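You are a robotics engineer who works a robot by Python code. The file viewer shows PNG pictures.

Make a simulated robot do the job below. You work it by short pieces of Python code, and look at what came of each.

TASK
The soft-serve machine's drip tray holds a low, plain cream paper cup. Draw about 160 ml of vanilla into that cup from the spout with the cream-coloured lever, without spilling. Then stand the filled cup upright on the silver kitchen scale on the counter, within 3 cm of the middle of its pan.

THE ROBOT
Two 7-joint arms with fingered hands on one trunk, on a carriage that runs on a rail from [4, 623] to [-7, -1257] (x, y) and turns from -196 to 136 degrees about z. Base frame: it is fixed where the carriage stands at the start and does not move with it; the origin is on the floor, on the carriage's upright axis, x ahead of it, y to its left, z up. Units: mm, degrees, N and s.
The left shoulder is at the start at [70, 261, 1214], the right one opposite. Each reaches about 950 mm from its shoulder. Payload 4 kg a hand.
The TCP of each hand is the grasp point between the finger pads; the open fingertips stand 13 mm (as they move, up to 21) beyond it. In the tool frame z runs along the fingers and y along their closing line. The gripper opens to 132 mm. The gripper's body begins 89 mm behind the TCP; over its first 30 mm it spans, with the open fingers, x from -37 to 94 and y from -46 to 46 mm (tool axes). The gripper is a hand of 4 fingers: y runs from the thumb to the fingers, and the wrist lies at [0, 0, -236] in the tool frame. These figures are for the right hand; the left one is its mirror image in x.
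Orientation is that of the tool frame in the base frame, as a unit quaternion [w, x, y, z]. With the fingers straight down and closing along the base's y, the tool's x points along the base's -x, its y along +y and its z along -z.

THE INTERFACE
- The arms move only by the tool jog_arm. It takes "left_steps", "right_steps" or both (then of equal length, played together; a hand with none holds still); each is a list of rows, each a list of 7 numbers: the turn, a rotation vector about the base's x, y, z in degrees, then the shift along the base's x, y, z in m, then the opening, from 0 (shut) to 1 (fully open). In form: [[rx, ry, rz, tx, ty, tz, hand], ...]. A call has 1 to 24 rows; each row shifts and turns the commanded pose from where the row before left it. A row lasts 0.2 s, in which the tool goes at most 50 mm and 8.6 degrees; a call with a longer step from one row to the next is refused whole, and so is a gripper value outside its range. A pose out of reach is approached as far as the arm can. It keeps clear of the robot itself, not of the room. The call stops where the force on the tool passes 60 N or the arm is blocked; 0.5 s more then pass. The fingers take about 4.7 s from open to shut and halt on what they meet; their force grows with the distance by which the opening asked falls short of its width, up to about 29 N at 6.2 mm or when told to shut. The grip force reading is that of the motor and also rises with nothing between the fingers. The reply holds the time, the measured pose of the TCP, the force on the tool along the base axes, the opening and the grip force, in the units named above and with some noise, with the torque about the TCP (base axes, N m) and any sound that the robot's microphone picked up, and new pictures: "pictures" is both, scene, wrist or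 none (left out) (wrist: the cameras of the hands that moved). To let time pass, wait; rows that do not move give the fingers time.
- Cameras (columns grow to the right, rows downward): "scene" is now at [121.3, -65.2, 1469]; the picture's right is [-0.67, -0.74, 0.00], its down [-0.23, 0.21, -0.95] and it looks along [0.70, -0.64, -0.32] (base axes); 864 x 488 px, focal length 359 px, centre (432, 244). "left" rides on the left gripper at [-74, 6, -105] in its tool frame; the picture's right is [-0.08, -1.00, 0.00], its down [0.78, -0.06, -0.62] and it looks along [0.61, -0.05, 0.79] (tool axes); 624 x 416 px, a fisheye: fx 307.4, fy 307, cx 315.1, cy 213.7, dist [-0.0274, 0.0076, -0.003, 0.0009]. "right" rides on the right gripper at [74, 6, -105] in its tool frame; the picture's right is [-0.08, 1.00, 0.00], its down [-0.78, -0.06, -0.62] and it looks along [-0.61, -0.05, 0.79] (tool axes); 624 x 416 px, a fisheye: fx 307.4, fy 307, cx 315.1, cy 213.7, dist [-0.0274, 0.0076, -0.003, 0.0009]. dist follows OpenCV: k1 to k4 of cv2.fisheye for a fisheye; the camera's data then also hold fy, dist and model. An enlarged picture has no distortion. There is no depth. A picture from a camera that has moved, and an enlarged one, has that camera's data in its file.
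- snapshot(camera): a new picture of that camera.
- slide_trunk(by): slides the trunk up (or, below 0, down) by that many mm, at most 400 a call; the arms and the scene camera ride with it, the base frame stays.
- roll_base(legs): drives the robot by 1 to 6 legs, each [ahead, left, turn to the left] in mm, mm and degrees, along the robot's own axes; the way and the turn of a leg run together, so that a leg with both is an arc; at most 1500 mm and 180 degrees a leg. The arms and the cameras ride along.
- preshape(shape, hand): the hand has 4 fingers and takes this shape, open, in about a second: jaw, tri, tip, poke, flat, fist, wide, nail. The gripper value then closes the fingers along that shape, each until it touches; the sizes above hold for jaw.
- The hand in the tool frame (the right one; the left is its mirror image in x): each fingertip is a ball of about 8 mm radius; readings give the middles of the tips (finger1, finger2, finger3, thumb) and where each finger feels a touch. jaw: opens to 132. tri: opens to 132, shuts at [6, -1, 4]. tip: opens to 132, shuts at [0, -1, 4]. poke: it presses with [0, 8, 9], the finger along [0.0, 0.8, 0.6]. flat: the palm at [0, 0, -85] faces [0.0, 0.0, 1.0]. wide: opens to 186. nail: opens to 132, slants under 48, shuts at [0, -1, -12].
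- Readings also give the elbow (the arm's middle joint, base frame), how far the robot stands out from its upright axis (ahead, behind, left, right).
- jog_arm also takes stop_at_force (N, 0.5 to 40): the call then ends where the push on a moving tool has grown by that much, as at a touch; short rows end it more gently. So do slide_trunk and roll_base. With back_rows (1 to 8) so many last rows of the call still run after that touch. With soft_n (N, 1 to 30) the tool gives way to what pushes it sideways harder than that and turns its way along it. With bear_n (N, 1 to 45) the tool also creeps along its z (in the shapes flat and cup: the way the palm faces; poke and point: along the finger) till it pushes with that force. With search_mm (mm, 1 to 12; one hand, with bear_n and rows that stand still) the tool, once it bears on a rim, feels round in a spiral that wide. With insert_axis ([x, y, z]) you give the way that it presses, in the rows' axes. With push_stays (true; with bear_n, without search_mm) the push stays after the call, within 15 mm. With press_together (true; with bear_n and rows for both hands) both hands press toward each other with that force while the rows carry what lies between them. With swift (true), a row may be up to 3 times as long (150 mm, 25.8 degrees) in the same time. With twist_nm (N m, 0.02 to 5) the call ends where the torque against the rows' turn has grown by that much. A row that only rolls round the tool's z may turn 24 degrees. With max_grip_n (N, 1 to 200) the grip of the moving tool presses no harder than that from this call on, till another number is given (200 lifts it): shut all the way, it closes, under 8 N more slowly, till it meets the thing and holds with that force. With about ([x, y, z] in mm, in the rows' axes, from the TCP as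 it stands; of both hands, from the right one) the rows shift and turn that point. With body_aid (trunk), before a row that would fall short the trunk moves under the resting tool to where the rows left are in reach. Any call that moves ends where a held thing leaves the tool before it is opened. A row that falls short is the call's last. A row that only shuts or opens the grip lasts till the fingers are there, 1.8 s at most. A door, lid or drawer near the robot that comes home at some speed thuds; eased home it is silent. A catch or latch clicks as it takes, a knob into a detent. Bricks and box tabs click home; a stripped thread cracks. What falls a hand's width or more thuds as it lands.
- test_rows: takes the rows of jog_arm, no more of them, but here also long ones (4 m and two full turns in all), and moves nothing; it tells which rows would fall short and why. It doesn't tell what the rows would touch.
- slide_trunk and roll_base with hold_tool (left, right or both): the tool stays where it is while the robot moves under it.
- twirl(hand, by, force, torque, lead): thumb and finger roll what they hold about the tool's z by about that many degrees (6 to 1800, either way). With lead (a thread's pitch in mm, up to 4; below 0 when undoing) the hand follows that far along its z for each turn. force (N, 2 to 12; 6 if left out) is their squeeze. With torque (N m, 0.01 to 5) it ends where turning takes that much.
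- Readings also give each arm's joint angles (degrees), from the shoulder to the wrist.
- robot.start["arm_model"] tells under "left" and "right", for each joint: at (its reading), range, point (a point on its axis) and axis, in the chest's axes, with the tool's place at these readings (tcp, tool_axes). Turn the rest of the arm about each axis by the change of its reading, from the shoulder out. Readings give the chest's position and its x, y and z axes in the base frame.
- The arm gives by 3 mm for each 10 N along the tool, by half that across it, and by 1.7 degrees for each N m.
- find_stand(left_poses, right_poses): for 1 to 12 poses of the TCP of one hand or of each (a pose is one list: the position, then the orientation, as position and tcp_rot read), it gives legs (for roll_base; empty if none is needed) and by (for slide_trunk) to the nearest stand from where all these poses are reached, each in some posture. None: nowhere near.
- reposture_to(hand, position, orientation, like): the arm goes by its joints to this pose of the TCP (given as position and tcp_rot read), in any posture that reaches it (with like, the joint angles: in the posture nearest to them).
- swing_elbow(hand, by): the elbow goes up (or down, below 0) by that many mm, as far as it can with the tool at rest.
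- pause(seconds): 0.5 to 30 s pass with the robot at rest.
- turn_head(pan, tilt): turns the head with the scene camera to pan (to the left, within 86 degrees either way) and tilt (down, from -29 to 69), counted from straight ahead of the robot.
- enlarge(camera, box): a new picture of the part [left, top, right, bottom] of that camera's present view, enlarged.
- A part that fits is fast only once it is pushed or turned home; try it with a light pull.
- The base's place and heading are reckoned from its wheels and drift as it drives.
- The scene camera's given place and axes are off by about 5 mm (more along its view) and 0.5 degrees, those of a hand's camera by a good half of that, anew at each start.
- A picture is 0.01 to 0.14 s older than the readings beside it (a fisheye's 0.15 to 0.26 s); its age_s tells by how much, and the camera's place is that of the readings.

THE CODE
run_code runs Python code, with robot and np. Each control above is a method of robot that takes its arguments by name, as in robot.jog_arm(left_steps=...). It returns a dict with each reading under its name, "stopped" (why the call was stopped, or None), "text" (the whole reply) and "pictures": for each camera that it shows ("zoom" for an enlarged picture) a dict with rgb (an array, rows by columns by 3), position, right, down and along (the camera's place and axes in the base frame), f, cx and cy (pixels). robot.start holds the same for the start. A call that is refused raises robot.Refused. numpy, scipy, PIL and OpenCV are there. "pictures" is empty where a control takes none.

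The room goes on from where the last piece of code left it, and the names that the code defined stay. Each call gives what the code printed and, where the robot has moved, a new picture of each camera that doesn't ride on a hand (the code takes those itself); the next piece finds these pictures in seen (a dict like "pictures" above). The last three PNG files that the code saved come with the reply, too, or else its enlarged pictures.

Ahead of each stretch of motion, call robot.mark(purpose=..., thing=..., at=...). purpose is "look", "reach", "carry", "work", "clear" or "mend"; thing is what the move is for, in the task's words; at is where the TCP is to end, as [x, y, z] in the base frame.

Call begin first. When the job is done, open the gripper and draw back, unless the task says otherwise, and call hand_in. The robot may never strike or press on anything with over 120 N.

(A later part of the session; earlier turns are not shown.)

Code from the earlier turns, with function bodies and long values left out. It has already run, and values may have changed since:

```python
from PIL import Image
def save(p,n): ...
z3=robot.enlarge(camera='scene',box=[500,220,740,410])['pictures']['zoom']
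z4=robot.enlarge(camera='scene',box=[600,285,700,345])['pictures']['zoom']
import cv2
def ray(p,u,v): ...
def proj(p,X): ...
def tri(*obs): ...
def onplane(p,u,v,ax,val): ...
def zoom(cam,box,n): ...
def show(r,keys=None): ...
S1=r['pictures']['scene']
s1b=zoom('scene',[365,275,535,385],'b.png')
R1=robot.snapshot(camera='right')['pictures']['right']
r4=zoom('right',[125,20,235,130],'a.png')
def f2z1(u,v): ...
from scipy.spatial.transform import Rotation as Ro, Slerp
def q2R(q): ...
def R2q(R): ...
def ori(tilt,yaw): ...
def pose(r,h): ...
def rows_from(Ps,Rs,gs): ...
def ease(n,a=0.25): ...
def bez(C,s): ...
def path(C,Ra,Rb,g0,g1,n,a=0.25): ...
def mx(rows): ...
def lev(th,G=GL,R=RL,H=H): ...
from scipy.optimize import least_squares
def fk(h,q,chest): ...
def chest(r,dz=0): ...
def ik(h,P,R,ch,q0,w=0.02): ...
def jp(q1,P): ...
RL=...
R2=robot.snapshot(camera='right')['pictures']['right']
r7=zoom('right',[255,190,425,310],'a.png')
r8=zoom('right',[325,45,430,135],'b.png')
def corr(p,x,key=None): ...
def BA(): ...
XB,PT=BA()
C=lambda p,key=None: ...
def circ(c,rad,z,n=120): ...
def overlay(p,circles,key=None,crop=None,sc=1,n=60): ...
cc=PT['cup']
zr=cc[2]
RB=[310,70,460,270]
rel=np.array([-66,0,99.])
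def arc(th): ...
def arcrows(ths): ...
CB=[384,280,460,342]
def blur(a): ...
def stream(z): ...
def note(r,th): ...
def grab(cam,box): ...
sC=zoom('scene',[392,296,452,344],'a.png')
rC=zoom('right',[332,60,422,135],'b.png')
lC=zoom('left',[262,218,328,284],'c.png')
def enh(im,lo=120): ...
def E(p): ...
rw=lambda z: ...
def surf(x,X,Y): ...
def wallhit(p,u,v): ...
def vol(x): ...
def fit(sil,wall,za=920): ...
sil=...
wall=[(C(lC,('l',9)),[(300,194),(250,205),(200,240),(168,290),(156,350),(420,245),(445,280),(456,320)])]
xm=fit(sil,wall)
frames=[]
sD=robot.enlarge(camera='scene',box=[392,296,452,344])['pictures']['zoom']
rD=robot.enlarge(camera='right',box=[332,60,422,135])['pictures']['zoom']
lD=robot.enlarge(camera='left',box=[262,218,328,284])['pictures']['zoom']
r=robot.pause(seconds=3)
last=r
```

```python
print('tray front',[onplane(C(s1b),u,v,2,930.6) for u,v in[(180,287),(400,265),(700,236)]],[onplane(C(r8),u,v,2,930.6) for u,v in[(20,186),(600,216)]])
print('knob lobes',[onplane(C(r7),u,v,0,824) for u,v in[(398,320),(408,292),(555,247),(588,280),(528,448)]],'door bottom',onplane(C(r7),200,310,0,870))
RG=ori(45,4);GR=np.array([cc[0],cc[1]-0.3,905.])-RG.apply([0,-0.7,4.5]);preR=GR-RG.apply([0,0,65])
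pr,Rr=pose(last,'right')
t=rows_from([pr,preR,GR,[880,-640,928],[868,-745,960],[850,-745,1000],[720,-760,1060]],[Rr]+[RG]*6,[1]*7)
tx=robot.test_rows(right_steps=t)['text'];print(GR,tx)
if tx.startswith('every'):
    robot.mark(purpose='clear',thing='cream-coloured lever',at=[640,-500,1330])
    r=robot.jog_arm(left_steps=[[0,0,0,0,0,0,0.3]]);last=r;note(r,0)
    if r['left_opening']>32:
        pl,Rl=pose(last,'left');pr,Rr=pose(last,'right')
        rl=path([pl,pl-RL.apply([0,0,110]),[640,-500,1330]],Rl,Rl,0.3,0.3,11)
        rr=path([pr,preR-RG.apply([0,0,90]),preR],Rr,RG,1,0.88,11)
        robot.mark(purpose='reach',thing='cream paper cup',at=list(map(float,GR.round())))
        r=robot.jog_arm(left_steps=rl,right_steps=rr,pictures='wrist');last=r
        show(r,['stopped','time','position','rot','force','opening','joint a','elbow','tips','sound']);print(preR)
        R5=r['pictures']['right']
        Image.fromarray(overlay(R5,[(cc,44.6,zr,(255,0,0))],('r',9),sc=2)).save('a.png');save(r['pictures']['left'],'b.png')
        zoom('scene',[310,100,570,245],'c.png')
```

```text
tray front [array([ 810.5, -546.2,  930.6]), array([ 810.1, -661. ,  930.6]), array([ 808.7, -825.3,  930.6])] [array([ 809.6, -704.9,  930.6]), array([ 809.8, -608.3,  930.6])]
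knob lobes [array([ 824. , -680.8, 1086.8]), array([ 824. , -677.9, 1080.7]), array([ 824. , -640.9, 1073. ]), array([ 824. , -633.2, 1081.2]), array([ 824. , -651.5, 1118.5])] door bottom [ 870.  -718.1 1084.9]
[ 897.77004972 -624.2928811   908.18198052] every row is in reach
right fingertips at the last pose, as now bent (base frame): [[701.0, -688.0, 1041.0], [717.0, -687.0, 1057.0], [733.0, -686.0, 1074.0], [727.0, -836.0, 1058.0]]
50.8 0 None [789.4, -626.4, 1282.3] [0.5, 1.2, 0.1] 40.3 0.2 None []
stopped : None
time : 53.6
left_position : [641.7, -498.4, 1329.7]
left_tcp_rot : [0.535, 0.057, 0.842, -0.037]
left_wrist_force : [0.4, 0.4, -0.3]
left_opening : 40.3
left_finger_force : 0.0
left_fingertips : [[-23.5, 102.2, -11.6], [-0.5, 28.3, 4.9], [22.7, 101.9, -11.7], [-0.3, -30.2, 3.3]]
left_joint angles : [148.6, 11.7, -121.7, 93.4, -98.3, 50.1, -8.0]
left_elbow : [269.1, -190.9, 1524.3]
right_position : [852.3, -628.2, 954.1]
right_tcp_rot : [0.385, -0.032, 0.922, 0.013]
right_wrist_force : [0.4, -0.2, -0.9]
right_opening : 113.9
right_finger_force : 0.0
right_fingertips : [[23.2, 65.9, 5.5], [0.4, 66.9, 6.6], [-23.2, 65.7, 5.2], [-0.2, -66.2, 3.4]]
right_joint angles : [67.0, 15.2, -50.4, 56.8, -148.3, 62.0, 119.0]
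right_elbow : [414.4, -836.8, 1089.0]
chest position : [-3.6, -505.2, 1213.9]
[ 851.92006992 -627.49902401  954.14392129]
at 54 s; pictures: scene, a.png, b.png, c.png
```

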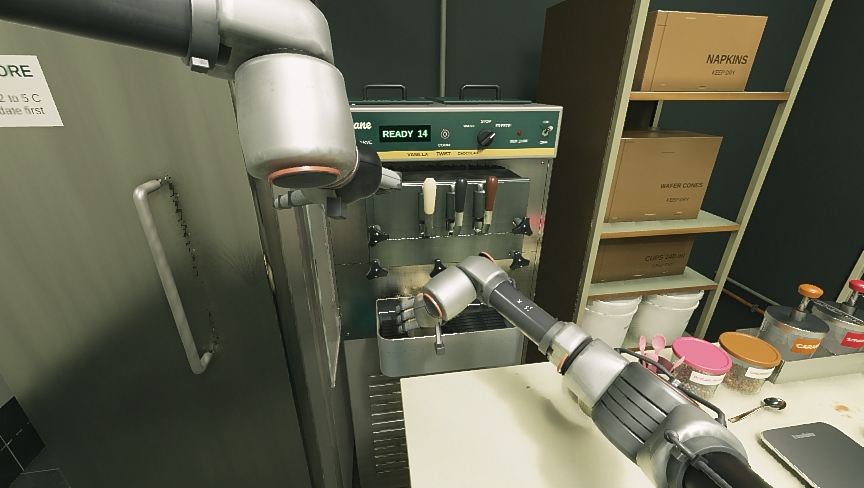

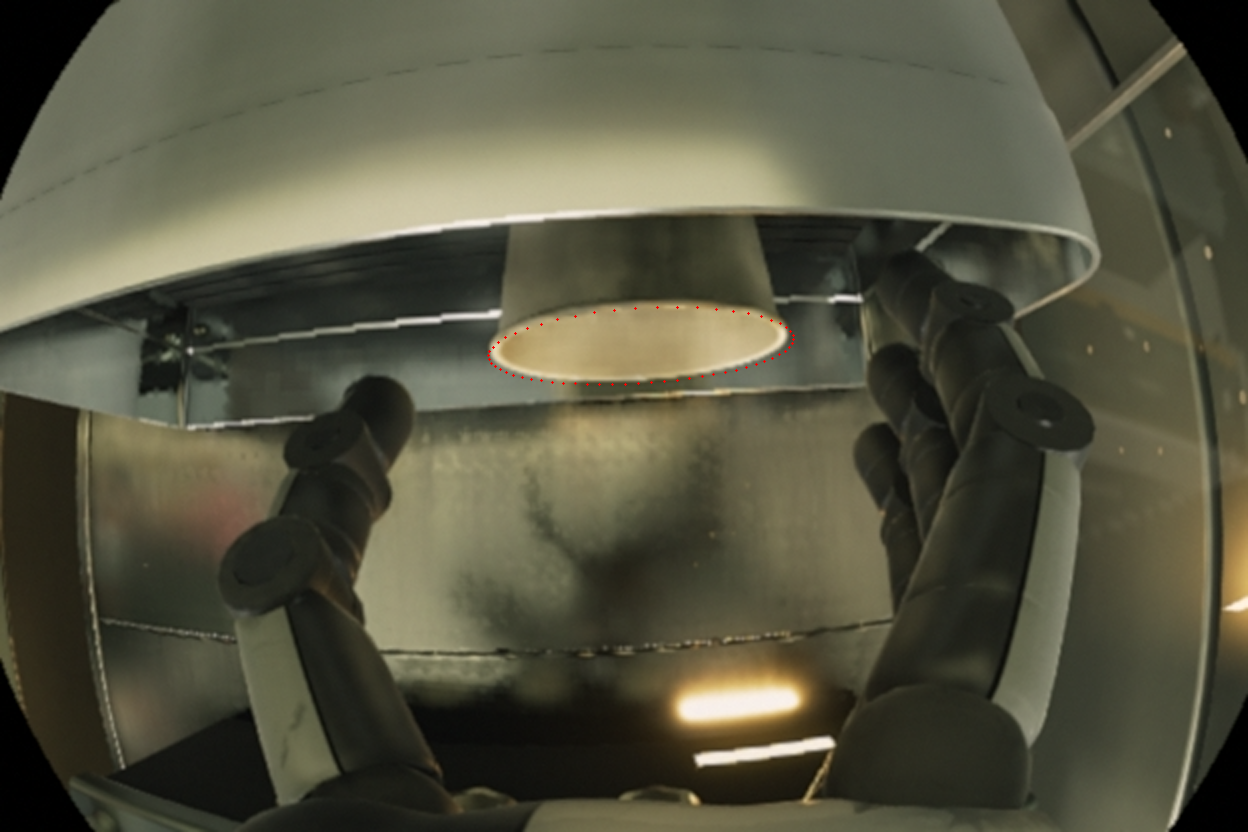

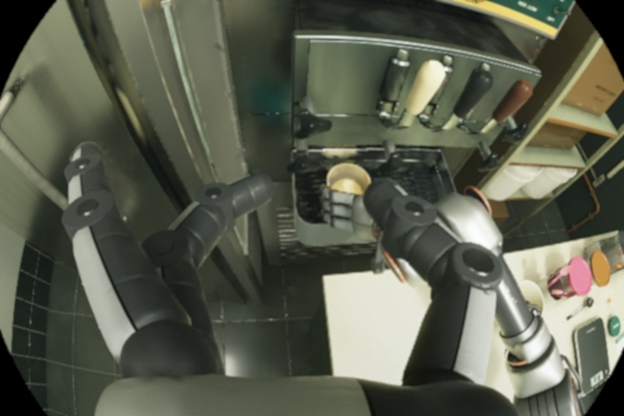

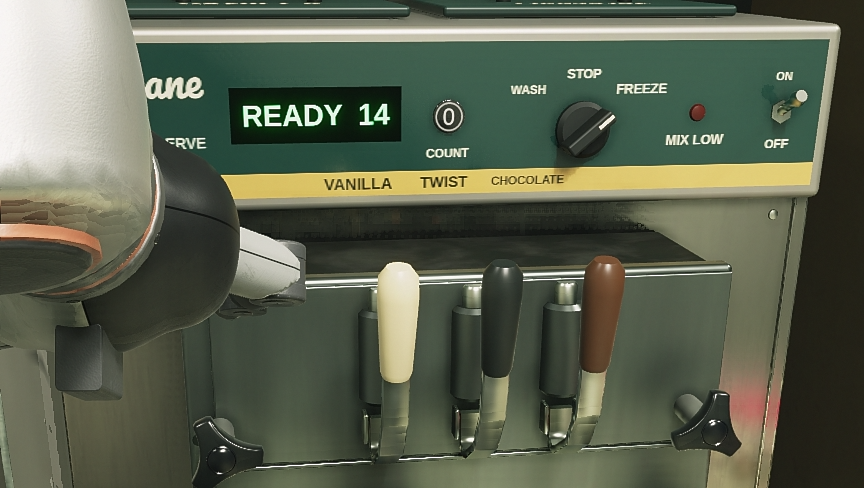

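```python
r=robot.pause(seconds=3);last=r;F0=np.array(r['right_mean force']);print('F0',F0,r['right_position'])
pr,Rr=pose(last,'right')
GR2=GR+[0,-0.7,-0.7]
robot.mark(purpose='reach',thing='cream paper cup',at=list(map(float,GR2.round())))
r=robot.jog_arm(right_steps=path([pr,GR2],Rr,RG,0.86,0.76,7),stop_at_force=6);last=r
show(r,['stopped','time','right_pos','right_wrist','right_open','right_finger','touch','sound']);print(GR2)
if not r['stopped']:
    r=robot.jog_arm(right_steps=[[0,0,0,0,0,0,0]]*2,max_grip_n=5.5,pictures='wrist');last=r
    show(r,['stopped','time','right_pos','right_wrist','right_mean','right_open','right_finger','touch','sound'])
    save(r['pictures']['right'],'a.png')
zoom('left',[300,145,410,255],'b.png');zoom('scene',[365,245,535,385],'c.png');
```

```text
F0 [-0.11  0.05  0.09] [852.3, -628.0, 954.4]
stopped : None
time : 59.7
right_position : [897.2, -625.9, 908.4]
right_wrist_force : [0.6, -1.0, 0.1]
right_wrist_torque : [0.03, 0.0, 0.01]
right_opening : 101.8
right_finger_force : 0.0
right_fingertips : [[22.8, 58.7, 5.2], [0.1, 59.5, 4.9], [-22.1, 58.8, 5.2], [0.3, -59.9, 3.7]]
[ 897.77004972 -624.9928811   907.48198052]
stopped : None
time : 62.2
right_position : [897.2, -625.8, 908.2]
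right_wrist_force : [0.2, -0.9, 0.0]
right_mean force : [-0.09, 0.13, -0.05]
right_wrist_torque : [0.04, 0.02, -0.01]
right_opening : 70.9
right_finger_force : 5.8
right_fingertips : [[22.4, 36.2, 4.9], [0.2, 43.0, 5.2], [-22.5, 42.3, 5.6], [0.1, -48.2, 3.7]]
right_touch : [[20.1, 30.8, 7.6], [-0.7, 35.3, 4.8], [-22.3, 35.9, 3.5], [-2.4, -39.9, 4.6]]
at 62 s; pictures: scene, a.png, b.png, c.png
```

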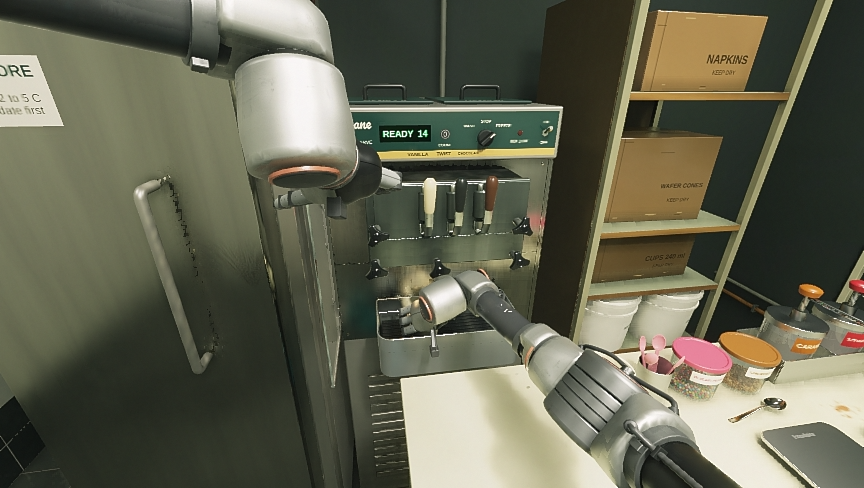

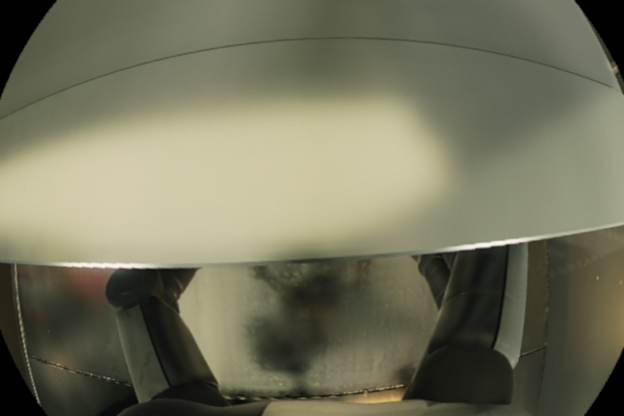

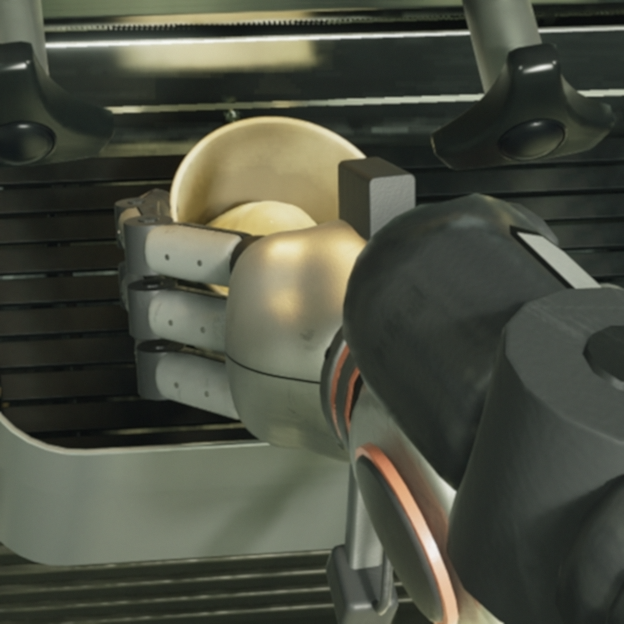

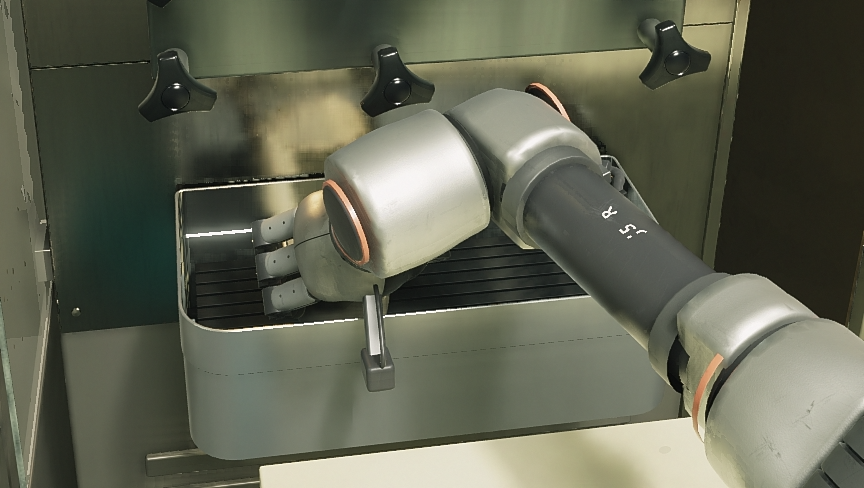

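```python
lE=zoom('left',[300,145,410,255],'b.png')
sE=zoom('scene',[260,130,420,230],'c.png')
def intool(p,P,R,mirror=False):
    q=dict(p);M=np.diag([-1 if mirror else 1,1,1])
    q['position']=M@R.inv().apply(p['position']-P)
    for k in('right','down','along'): q[k]=M@R.inv().apply(p[k])
    return q
pr,Rr=pose(last,'right');pl,Rl=pose(last,'left')
A=intool(C(lE,('l',9)),pr,Rr)
B=intool(C(S1),np.array([520.7,-948.5,1198.3]),q2R([0.257,-0.042,0.965,0.01]))
D=intool(C(S1),pl,Rl,True)
print(tri((A,377,168),(B,731,197)),tri((A,377,168),(B,731,197),(D,337,217)))
print([onplane(B,u,v,1,y) for u,v in[(724,203),(737,192)] for y in(0,-15)])
```

```text
(array([ -54.5,    0.7, -129.5]), [1.7, 1.7]) (array([ -54.1,   -2.4, -126.9]), [3.3, 1.8, 2.7])
[array([ -53.3,    0. , -119.5]), array([ -60.4,  -15. , -110.5]), array([ -52.8,    0. , -139.1]), array([ -59.8,  -15. , -130.7])]
at 62 s; pictures: b.png, c.png
```

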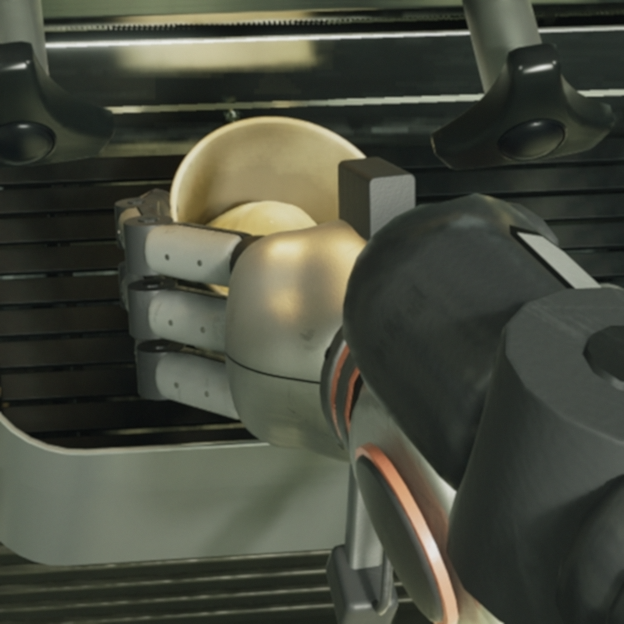

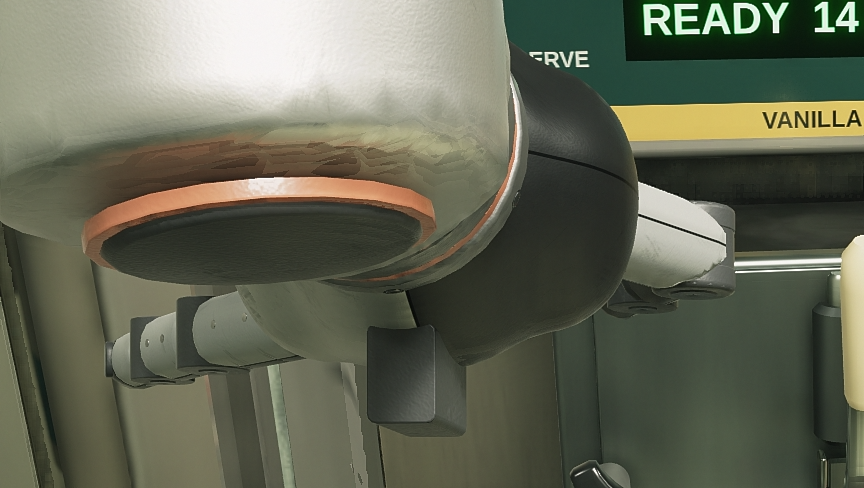

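```python
pr,Rr=pose(last,'right');Pg=pr.copy();Rg=Rr
P1=pr+[-16,0,14]
robot.mark(purpose='carry',thing='filled cup',at=list(map(float,P1.round())))
r=robot.jog_arm(right_steps=path([pr,pr+[-2,0,9],P1],Rr,Rr,0,0,4));last=r
show(r,['stopped','time','right_pos','right_wrist','right_open','right_finger','touch','sound'])
r=robot.pause(seconds=4);last=r;F1=np.array(r['right_mean force']);print('F1',F1,F1-F0)
zoom('left',[300,145,410,255],'b.png');save(robot.snapshot(camera='right')['pictures']['right'],'a.png')
print('green cup',tri((C(z3),233,213),(C(R1),316,150),(C(S1),607,368),(C(R2),333,43)))
print('spoon tips',tri((C(R2),210,94),(C(S1),659,336)),tri((C(R2),240,93),(C(S1),643,336)))
print('scale outline',[onplane(C(r4),u,v,2,916.4) for u,v in[(290,179),(410,536),(215,365),(478,355)]])
print('scale outline',[onplane(C(z4),u,v,2,916.4) for u,v in[(705,352),(178,177),(520,190),(370,330)]])
```

```text
stopped : None
time : 63.5
right_position : [882.9, -626.6, 920.3]
right_wrist_force : [0.1, -0.6, -1.7]
right_wrist_torque : [0.01, 0.01, 0.01]
right_opening : 67.5
right_finger_force : 5.8
right_fingertips : [[22.5, 35.1, 5.0], [-0.1, 41.3, 4.7], [-23.3, 41.0, 6.1], [0.2, -45.3, 3.6]]
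right_touch : [[21.2, 29.4, 6.8], [-1.2, 34.0, 5.9], [-22.0, 34.0, 4.5], [-0.6, -37.9, 3.4]]
F1 [-0.04 -0.07 -1.21] [ 0.07 -0.12 -1.3 ]
green cup (array([ 586.9, -921.9,  992. ]), [0.6, 6.3, 4.7, 1.8])
spoon tips (array([  632.6, -1054.5,  1014.6]), [0.9, 0.9]) (array([  634.3, -1020.7,  1016.9]), [1.4, 1.4])
scale outline [array([  304.2, -1217.2,   916.4]), array([  482.9, -1222.1,   916.4]), array([  383.1, -1296.5,   916.4]), array([  389.1, -1147.7,   916.4])]
scale outline [array([  303.4, -1220.9,   916.4]), array([  481.6, -1216.3,   916.4]), array([  386.8, -1305.7,   916.4]), array([  388.7, -1148.3,   916.4])]
at 67 s; pictures: scene, b.png, a.png
```

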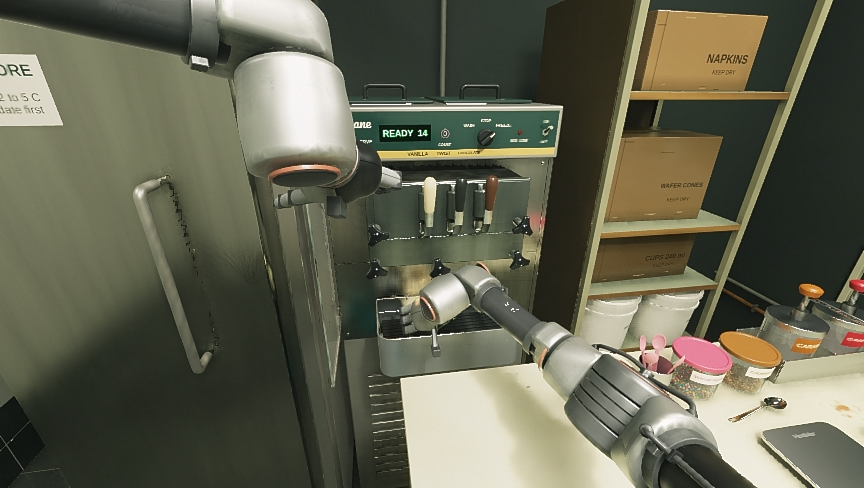

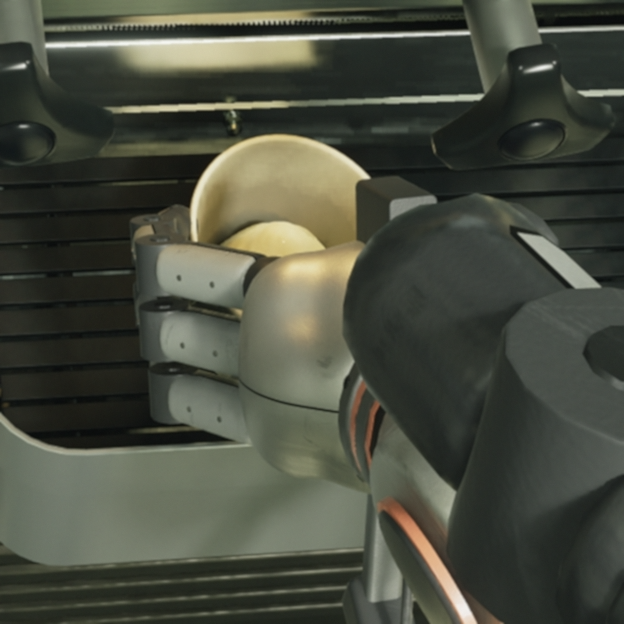

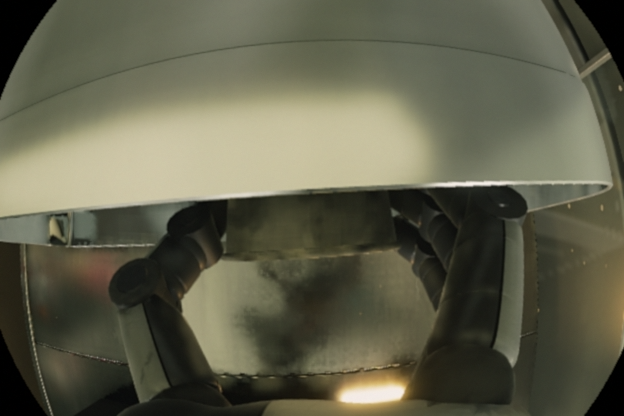

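```python
show(last,['time','right_pos','right_open','right_finger','touch','sound'])
pr,Rr=pose(last,'right');d=pr-Pg
c2=cc+d+[0,-2,0]
lF=zoom('left',[320,160,390,230],'b.png');Image.fromarray(overlay(lF,[(c2,44.6,c2[2],(255,0,0))],('l',9))).save('b.png')
rF=zoom('right',[160,130,480,340],'a.png');Image.fromarray(cv2.resize(np.clip(overlay(rF,[(c2,44.6,c2[2],(255,0,0))],('r',9))[::-1,::-1]*1.8,0,255).astype(np.uint8),None,fx=1.7,fy=1.7)).save('a.png')
```

```text
time : 67.5
right_position : [883.0, -626.7, 920.5]
right_opening : 63.2
right_finger_force : 5.5
right_fingertips : [[23.2, 34.5, 4.7], [0.1, 39.6, 5.0], [-23.6, 38.5, 4.6], [-0.5, -43.6, 3.2]]
right_touch : [[20.5, 27.7, 7.0], [-1.0, 33.1, 5.0], [-22.1, 33.0, 2.9], [-1.1, -35.5, 2.6]]
at 67 s; pictures: b.png, a.png
```

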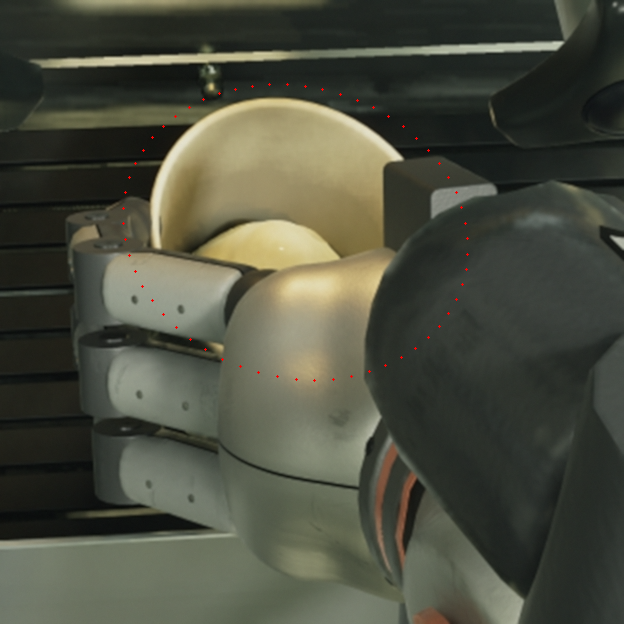

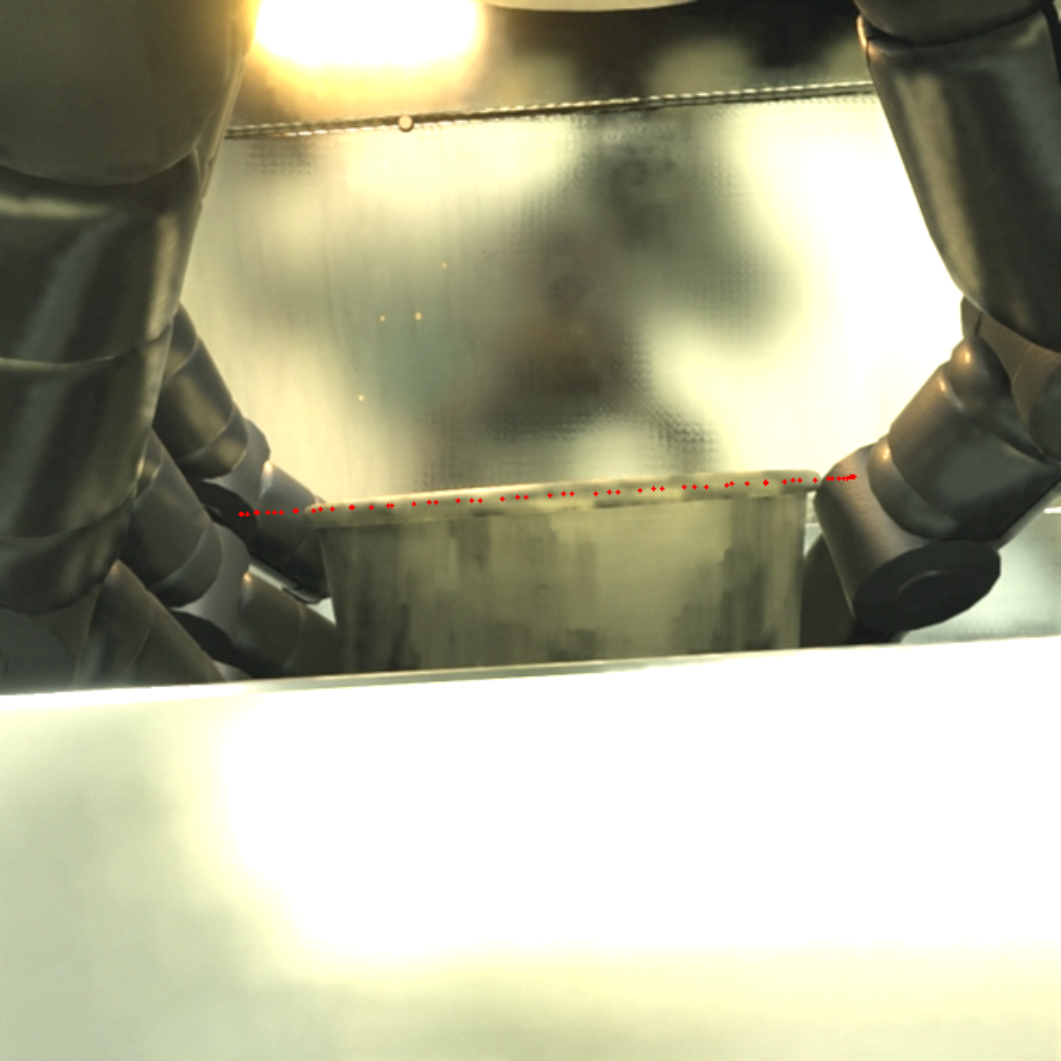

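```python
robot.mark(purpose='carry',thing='filled cup',at=list(map(float,pr.round())))
r=robot.jog_arm(right_steps=[[0,0,0,0,0,0,0]]*3,max_grip_n=3);last=r
show(r,['stopped','time','right_pos','right_mean','right_open','right_finger','touch','sound'])
r=robot.pause(seconds=1.5);last=r
show(r,['stopped','time','right_pos','right_mean','right_open','right_finger','touch','sound'])
def cupview(n='a.png',box=[160,130,480,340]):
    pr,Rr=pose(last,'right');c2=pr+(Rr*Rg.inv()).apply(cc+[0,-2,0]-Pg)
    z=robot.enlarge(camera='right',box=box)['pictures']['zoom']
    Image.fromarray(cv2.resize(np.clip(overlay(z,[(c2,44.6,c2[2],(255,0,0)),(c2,35.7,c2[2]-60,(0,0,255))],('r',9))[::-1,::-1]*1.3,0,255).astype(np.uint8),None,fx=1.7,fy=1.7)).save(n);return z
cupview();
```

```text
stopped : None
time : 68.5
right_position : [883.0, -626.7, 920.5]
right_mean force : [-0.25, 0.2, -1.07]
right_opening : 63.9
right_finger_force : 3.2
right_fingertips : [[23.2, 34.5, 4.7], [0.1, 39.6, 5.0], [-22.7, 40.1, 4.8], [-0.8, -43.7, 3.8]]
right_touch : [[21.5, 28.4, 6.9], [-1.3, 32.7, 5.5], [-22.3, 33.0, 2.6], [-0.7, -37.0, 4.2]]
stopped : None
time : 70.0
right_position : [883.0, -626.7, 920.5]
right_mean force : [-0.09, 0.03, -1.23]
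right_opening : 64.7
right_finger_force : 2.9
right_fingertips : [[23.2, 34.5, 4.7], [-0.5, 40.2, 4.9], [-22.7, 40.1, 4.8], [0.3, -44.9, 4.1]]
right_touch : [[20.6, 28.3, 6.1], [-0.7, 32.4, 5.1], [-21.6, 32.8, 2.7], [-0.9, -37.7, 3.4]]
at 70 s; pictures: scene, a.png
```

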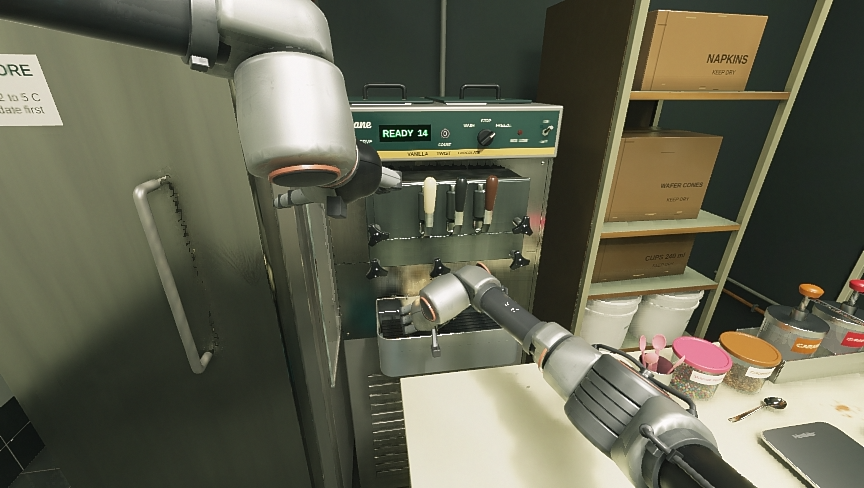

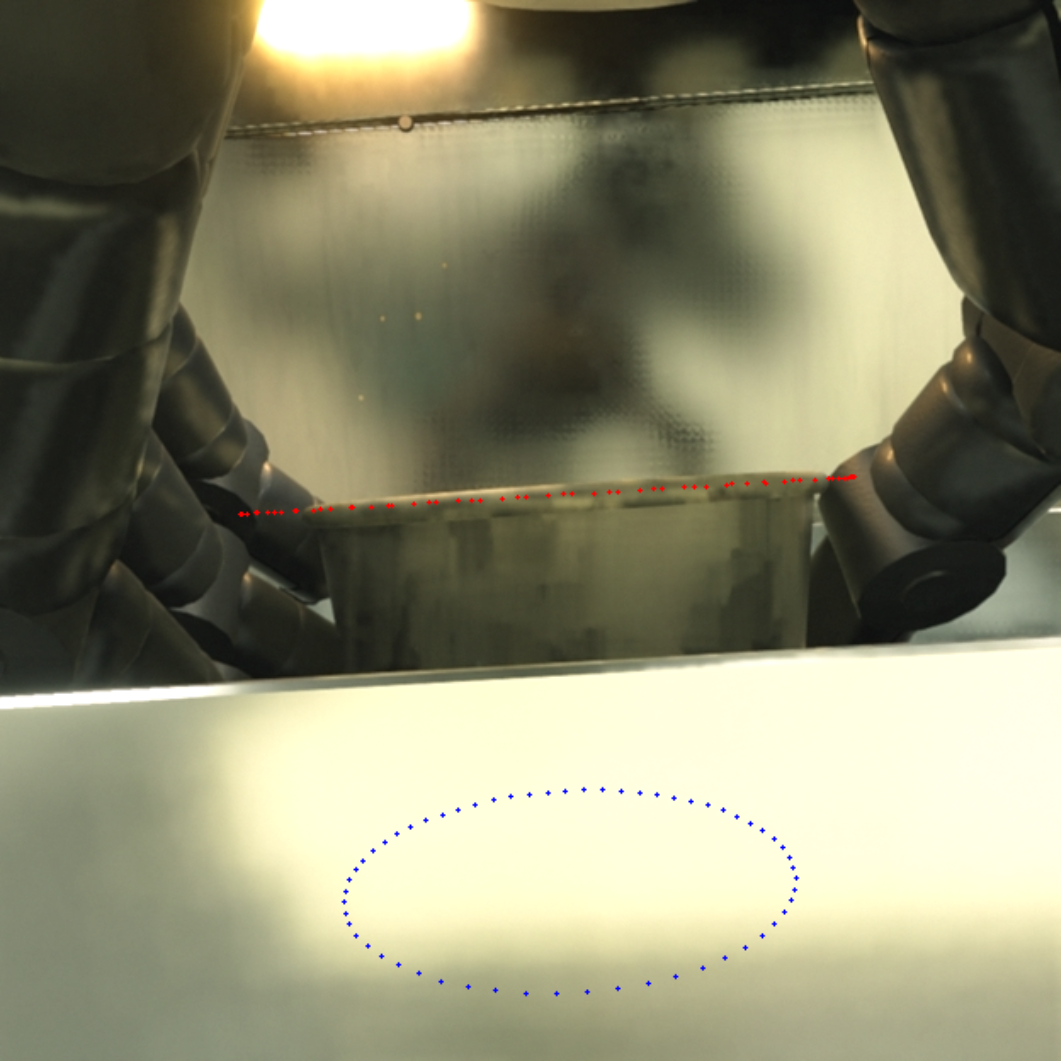

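```python
from scipy.interpolate import PchipInterpolator
def wpath(W,Ra,Rb,g,n,a=0.2,wt=None):
    W=np.array(W,float);d=np.linalg.norm(np.diff(W,axis=0),axis=1)*(1 if wt is None else np.array(wt));u=np.r_[0,np.cumsum(d)]/d.sum()
    f=PchipInterpolator(u,W);s=ease(n,a);sl=Slerp([0,1],Ro.concatenate([Ra,Rb]));P=f(s)
    return rows_from(P,[sl(t) for t in s],[g]*(n+1)),P
pr,Rr=pose(last,'right')
rows,P=wpath([pr,[872,-690,923],[870,-735,935],[869,-745,962],[862,-747,986],[825,-750,1008],[755,-770,1050]],Rr,Rr,0,19,wt=[1,1,1.2,1.2,1,.7])
print(mx(rows),P.round(0).tolist())
tx=robot.test_rows(right_steps=rows)['text'];print(tx)
if tx.startswith('every'):
    robot.mark(purpose='carry',thing='filled cup',at=[399,-1220,954])
    r=robot.jog_arm(right_steps=rows);last=r
    show(r,['stopped','time','right_pos','right_wrist','right_open','right_finger','right_joint a','right_elbow','touch','sound'])
    cupview();zoom('scene',[365,275,535,385],'c.png')
```

```text
(np.float64(0.0), np.float64(24.0)) [[883.0, -627.0, 920.0], [882.0, -629.0, 921.0], [881.0, -636.0, 921.0], [878.0, -648.0, 921.0], [875.0, -665.0, 921.0], [873.0, -683.0, 922.0], [871.0, -701.0, 924.0], [871.0, -722.0, 929.0], [870.0, -735.0, 935.0], [870.0, -742.0, 948.0], [869.0, -745.0, 964.0], [865.0, -746.0, 979.0], [857.0, -748.0, 991.0], [842.0, -749.0, 1000.0], [823.0, -750.0, 1009.0], [803.0, -754.0, 1021.0], [783.0, -760.0, 1033.0], [768.0, -765.0, 1042.0], [758.0, -769.0, 1048.0], [755.0, -770.0, 1050.0]]
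every row is in reach
right fingertips at the last pose, as now bent (base frame): [[738.0, -736.0, 1032.0], [754.0, -729.0, 1048.0], [770.0, -728.0, 1064.0], [759.0, -813.0, 1048.0]]
stopped : None
time : 74.1
right_position : [753.7, -768.5, 1050.8]
right_wrist_force : [0.5, 0.0, -1.8]
right_wrist_torque : [0.04, 0.02, -0.02]
right_opening : 64.7
right_finger_force : 2.9
right_fingertips : [[23.2, 34.5, 4.7], [-0.5, 40.2, 4.9], [-22.7, 40.1, 4.8], [0.3, -44.9, 4.1]]
right_touch : [[21.1, 28.2, 7.9], [-0.8, 33.0, 5.6], [-21.8, 32.7, 2.8], [-1.3, -37.4, 4.5]]
right_joint angles : [66.0, 41.0, -46.8, 88.1, -133.4, 75.9, 119.9]
right_elbow : [351.2, -990.2, 1111.5]
at 74 s; pictures: scene, a.png, c.png
```

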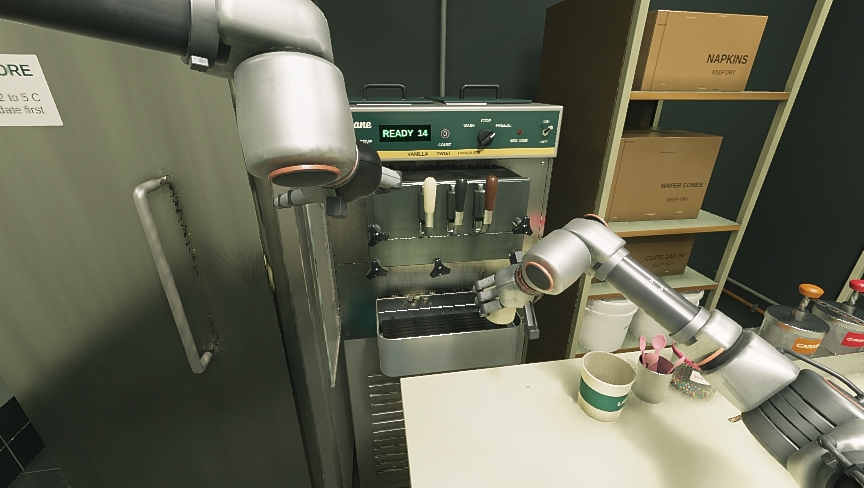

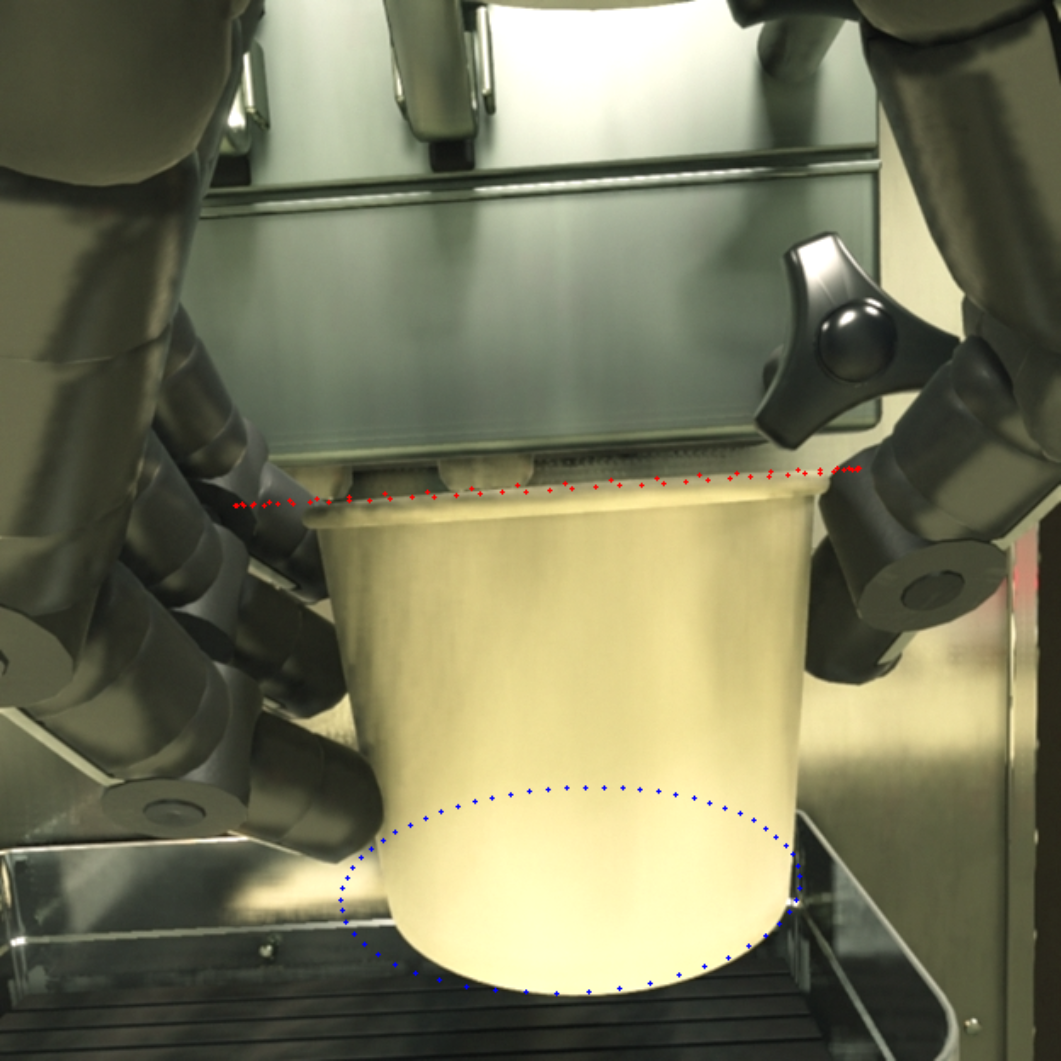

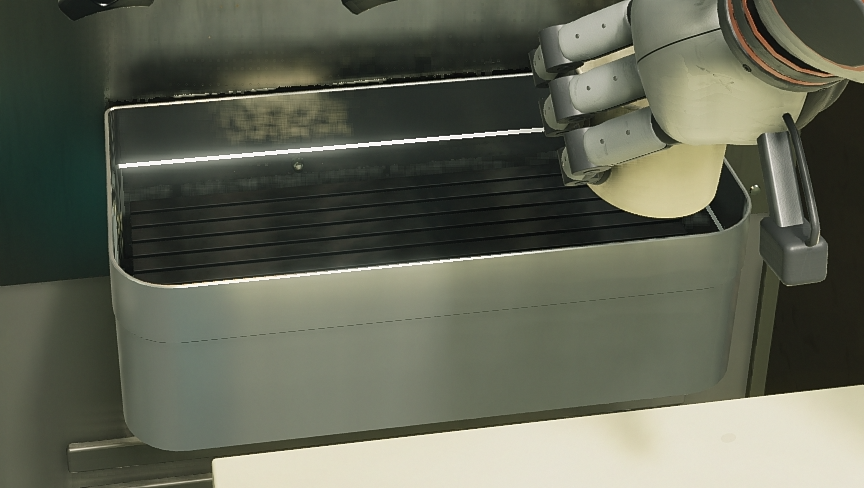

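```python
pr,Rr=pose(last,'right')
RS=ori(45,-47);SC=np.array([401,-1223,916.4])
offs=(RS*Rg.inv()).apply(np.array([cc[0],cc[1]-4,870])-Pg);PS=SC-offs;print(PS)
rows,P=wpath([pr,[640,-880,1085],[510,-1070,1070],[415,-1200,1015],PS+[0,0,22]],Rr,RS,0,20,a=0.28,wt=[1,1,1,1.4])
print(mx(rows))
tx=robot.test_rows(right_steps=rows)['text'];print(tx)
if tx.startswith('every'):
    robot.mark(purpose='carry',thing='filled cup',at=list(map(float,PS.round())))
    r=robot.jog_arm(right_steps=rows,pictures='wrist');last=r
    show(r,['stopped','time','right_pos','right_wrist','right_open','right_finger','right_joint a','right_elbow','touch','sound'])
    R6=r['pictures']['right']
    Image.fromarray(overlay(R6,[(SC,3,916.4,(255,0,0)),(SC,35.7,916.4,(0,0,255)),(PT['logo'],2,916.4,(0,255,0))],('r',9),sc=2)[::-1,::-1]).save('b.png')
    cupview()
    r=robot.turn_head(pan=-58,tilt=32);last=r
```

```text
[  400.60349425 -1218.27362711   954.58712544]
(np.float64(3.5), np.float64(48.7))
every row is in reach
right fingertips at the last pose, as now bent (base frame): [[416.0, -1186.0, 957.0], [432.0, -1194.0, 974.0], [443.0, -1206.0, 990.0], [369.0, -1251.0, 974.0]]
stopped : None
time : 78.5
right_position : [399.1, -1218.1, 976.2]
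right_wrist_force : [0.2, 1.5, -1.8]
right_wrist_torque : [-0.04, 0.01, 0.0]
right_opening : 64.8
right_finger_force : 3.8
right_fingertips : [[23.2, 34.5, 4.7], [-0.5, 40.2, 4.9], [-22.7, 40.1, 4.8], [0.3, -44.9, 4.1]]
right_touch : [[20.6, 27.7, 7.0], [-1.6, 32.8, 5.0], [-21.9, 32.6, 2.8], [-1.3, -37.2, 4.2]]
right_joint angles : [47.9, 112.9, -67.2, 112.9, -129.3, 46.4, 166.0]
right_elbow : [-8.1, -1119.8, 1303.2]
at 80 s; pictures: scene, b.png, a.png
```

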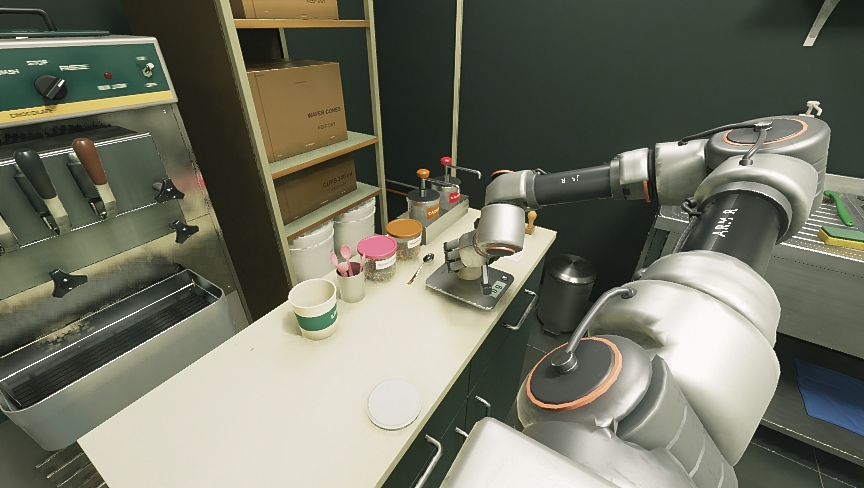

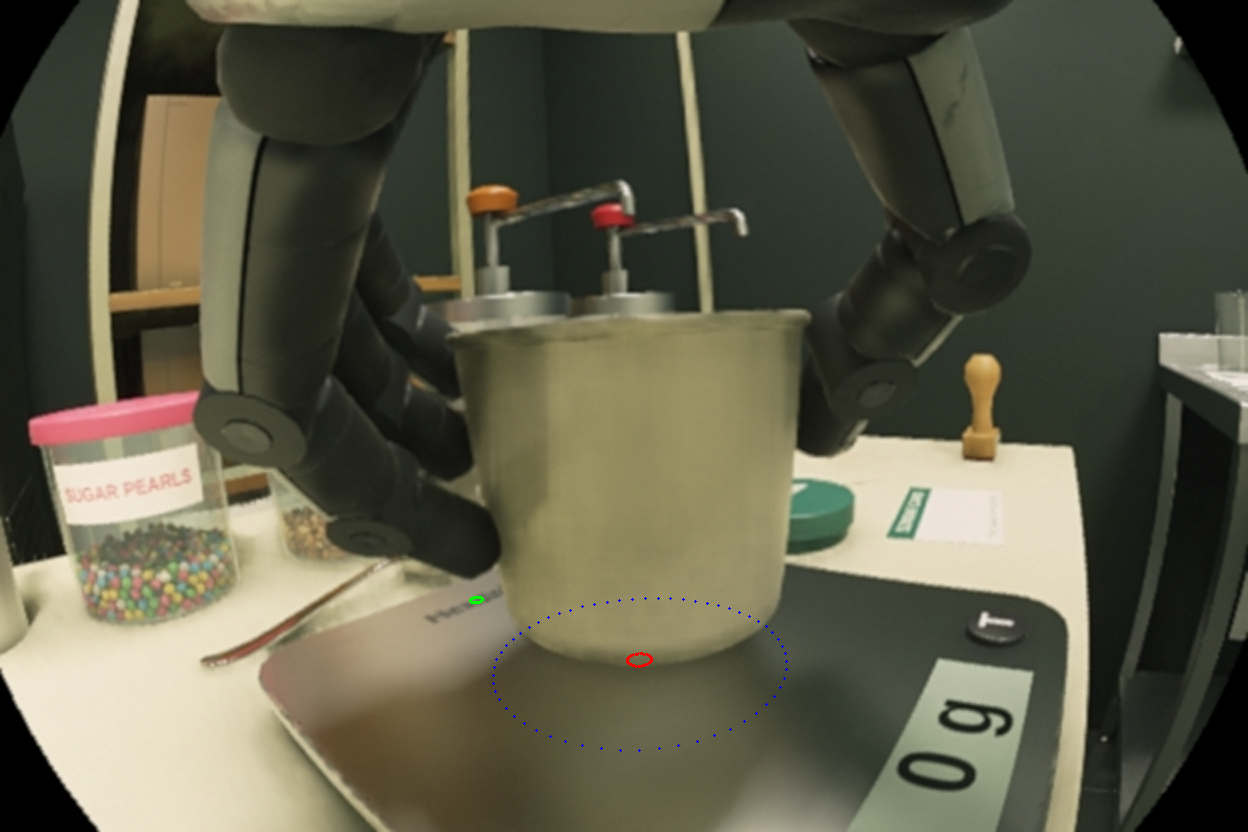

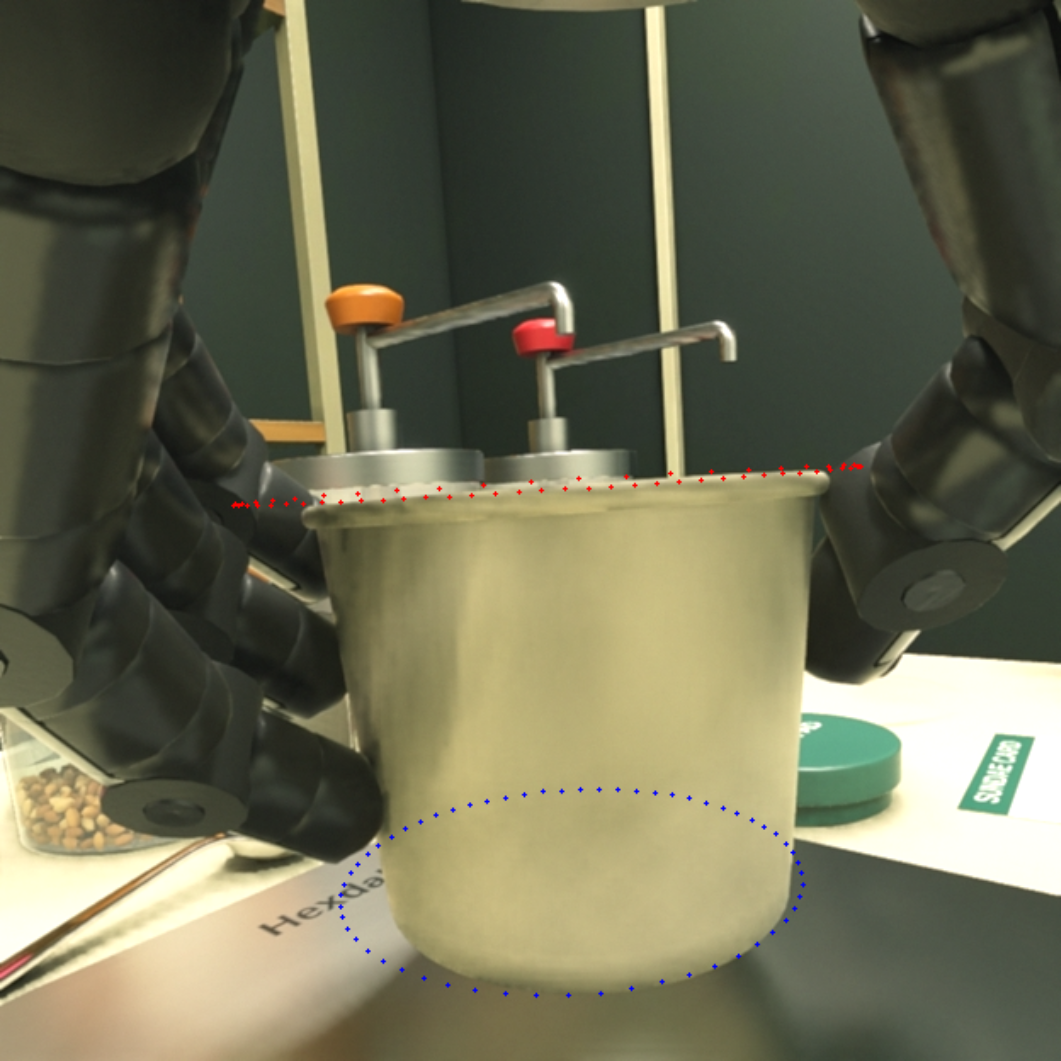

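```python
C6=C(R6,('r',9));un=lambda u,v:(624-u/2,416-v/2)
a=tri((C6,*un(937,659)),(C(r4),253,259));b=tri((C6,*un(1033,672)),(C(r4),233,205));print(a,b,tri((C6,*un(995,621)),(C(r4),207,235)))
zs=(a[0][2]+b[0][2])/2
assert abs(zs-916.4)<5
pr,Rr=pose(last,'right');tgt=PS+[0,0,zs-916.4-2.0]
robot.mark(purpose='carry',thing='filled cup',at=list(map(float,tgt.round())))
fr=np.array([0,.15,.35,.54,.69,.8,.88,.94,1.0]);sl=Slerp([0,1],Ro.concatenate([Rr,RS]))
rows=rows_from([pr+(tgt-pr)*np.array([min(1,2*s),min(1,2*s),s]) for s in fr],[sl(min(1,2*s)) for s in fr],[0]*9)
r=robot.jog_arm(right_steps=rows,stop_at_force=2.5,pictures='wrist');last=r
show(r,['stopped','time','right_pos','right_wrist','right_open','right_finger','touch','sound'])
r=robot.pause(seconds=0.8);last=r;print(r['right_mean force'])
Image.fromarray(cv2.resize(robot.snapshot(camera='right')['pictures']['right']['rgb'][::-1,::-1],None,fx=2,fy=2)).save('a.png')
```

```text
(array([  335.5, -1251.2,   918.1]), [0.5, 0.5]) (array([  311.7, -1249.8,   919.2]), [0.8, 0.8]) (array([  323.6, -1268.2,   921.5]), [0.3, 0.3])
stopped : stopped in row 7 (right hand): the force on the tool changed by as much as was asked; the commanded pose now lies on the row's line, as far along as the tool got
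time : 82.0
right_position : [401.6, -1217.8, 958.7]
right_wrist_force : [-0.1, 0.1, -0.9]
right_wrist_torque : [0.0, -0.01, 0.01]
right_opening : 64.8
right_finger_force : 2.7
right_fingertips : [[23.2, 34.5, 4.7], [-0.5, 40.2, 4.9], [-22.7, 40.1, 4.8], [0.3, -44.9, 4.1]]
right_touch : [[20.6, 28.0, 7.0], [-0.5, 32.7, 5.1], [-21.9, 32.4, 3.2], [-0.8, -36.9, 3.5]]
stopped in row 7 (right hand) : the force on the tool changed by as much as was asked; the commanded pose now lies on the row's line, as far along as the tool got
[-0.27, 0.18, -1.01]
at 83 s; pictures: scene, a.png
```

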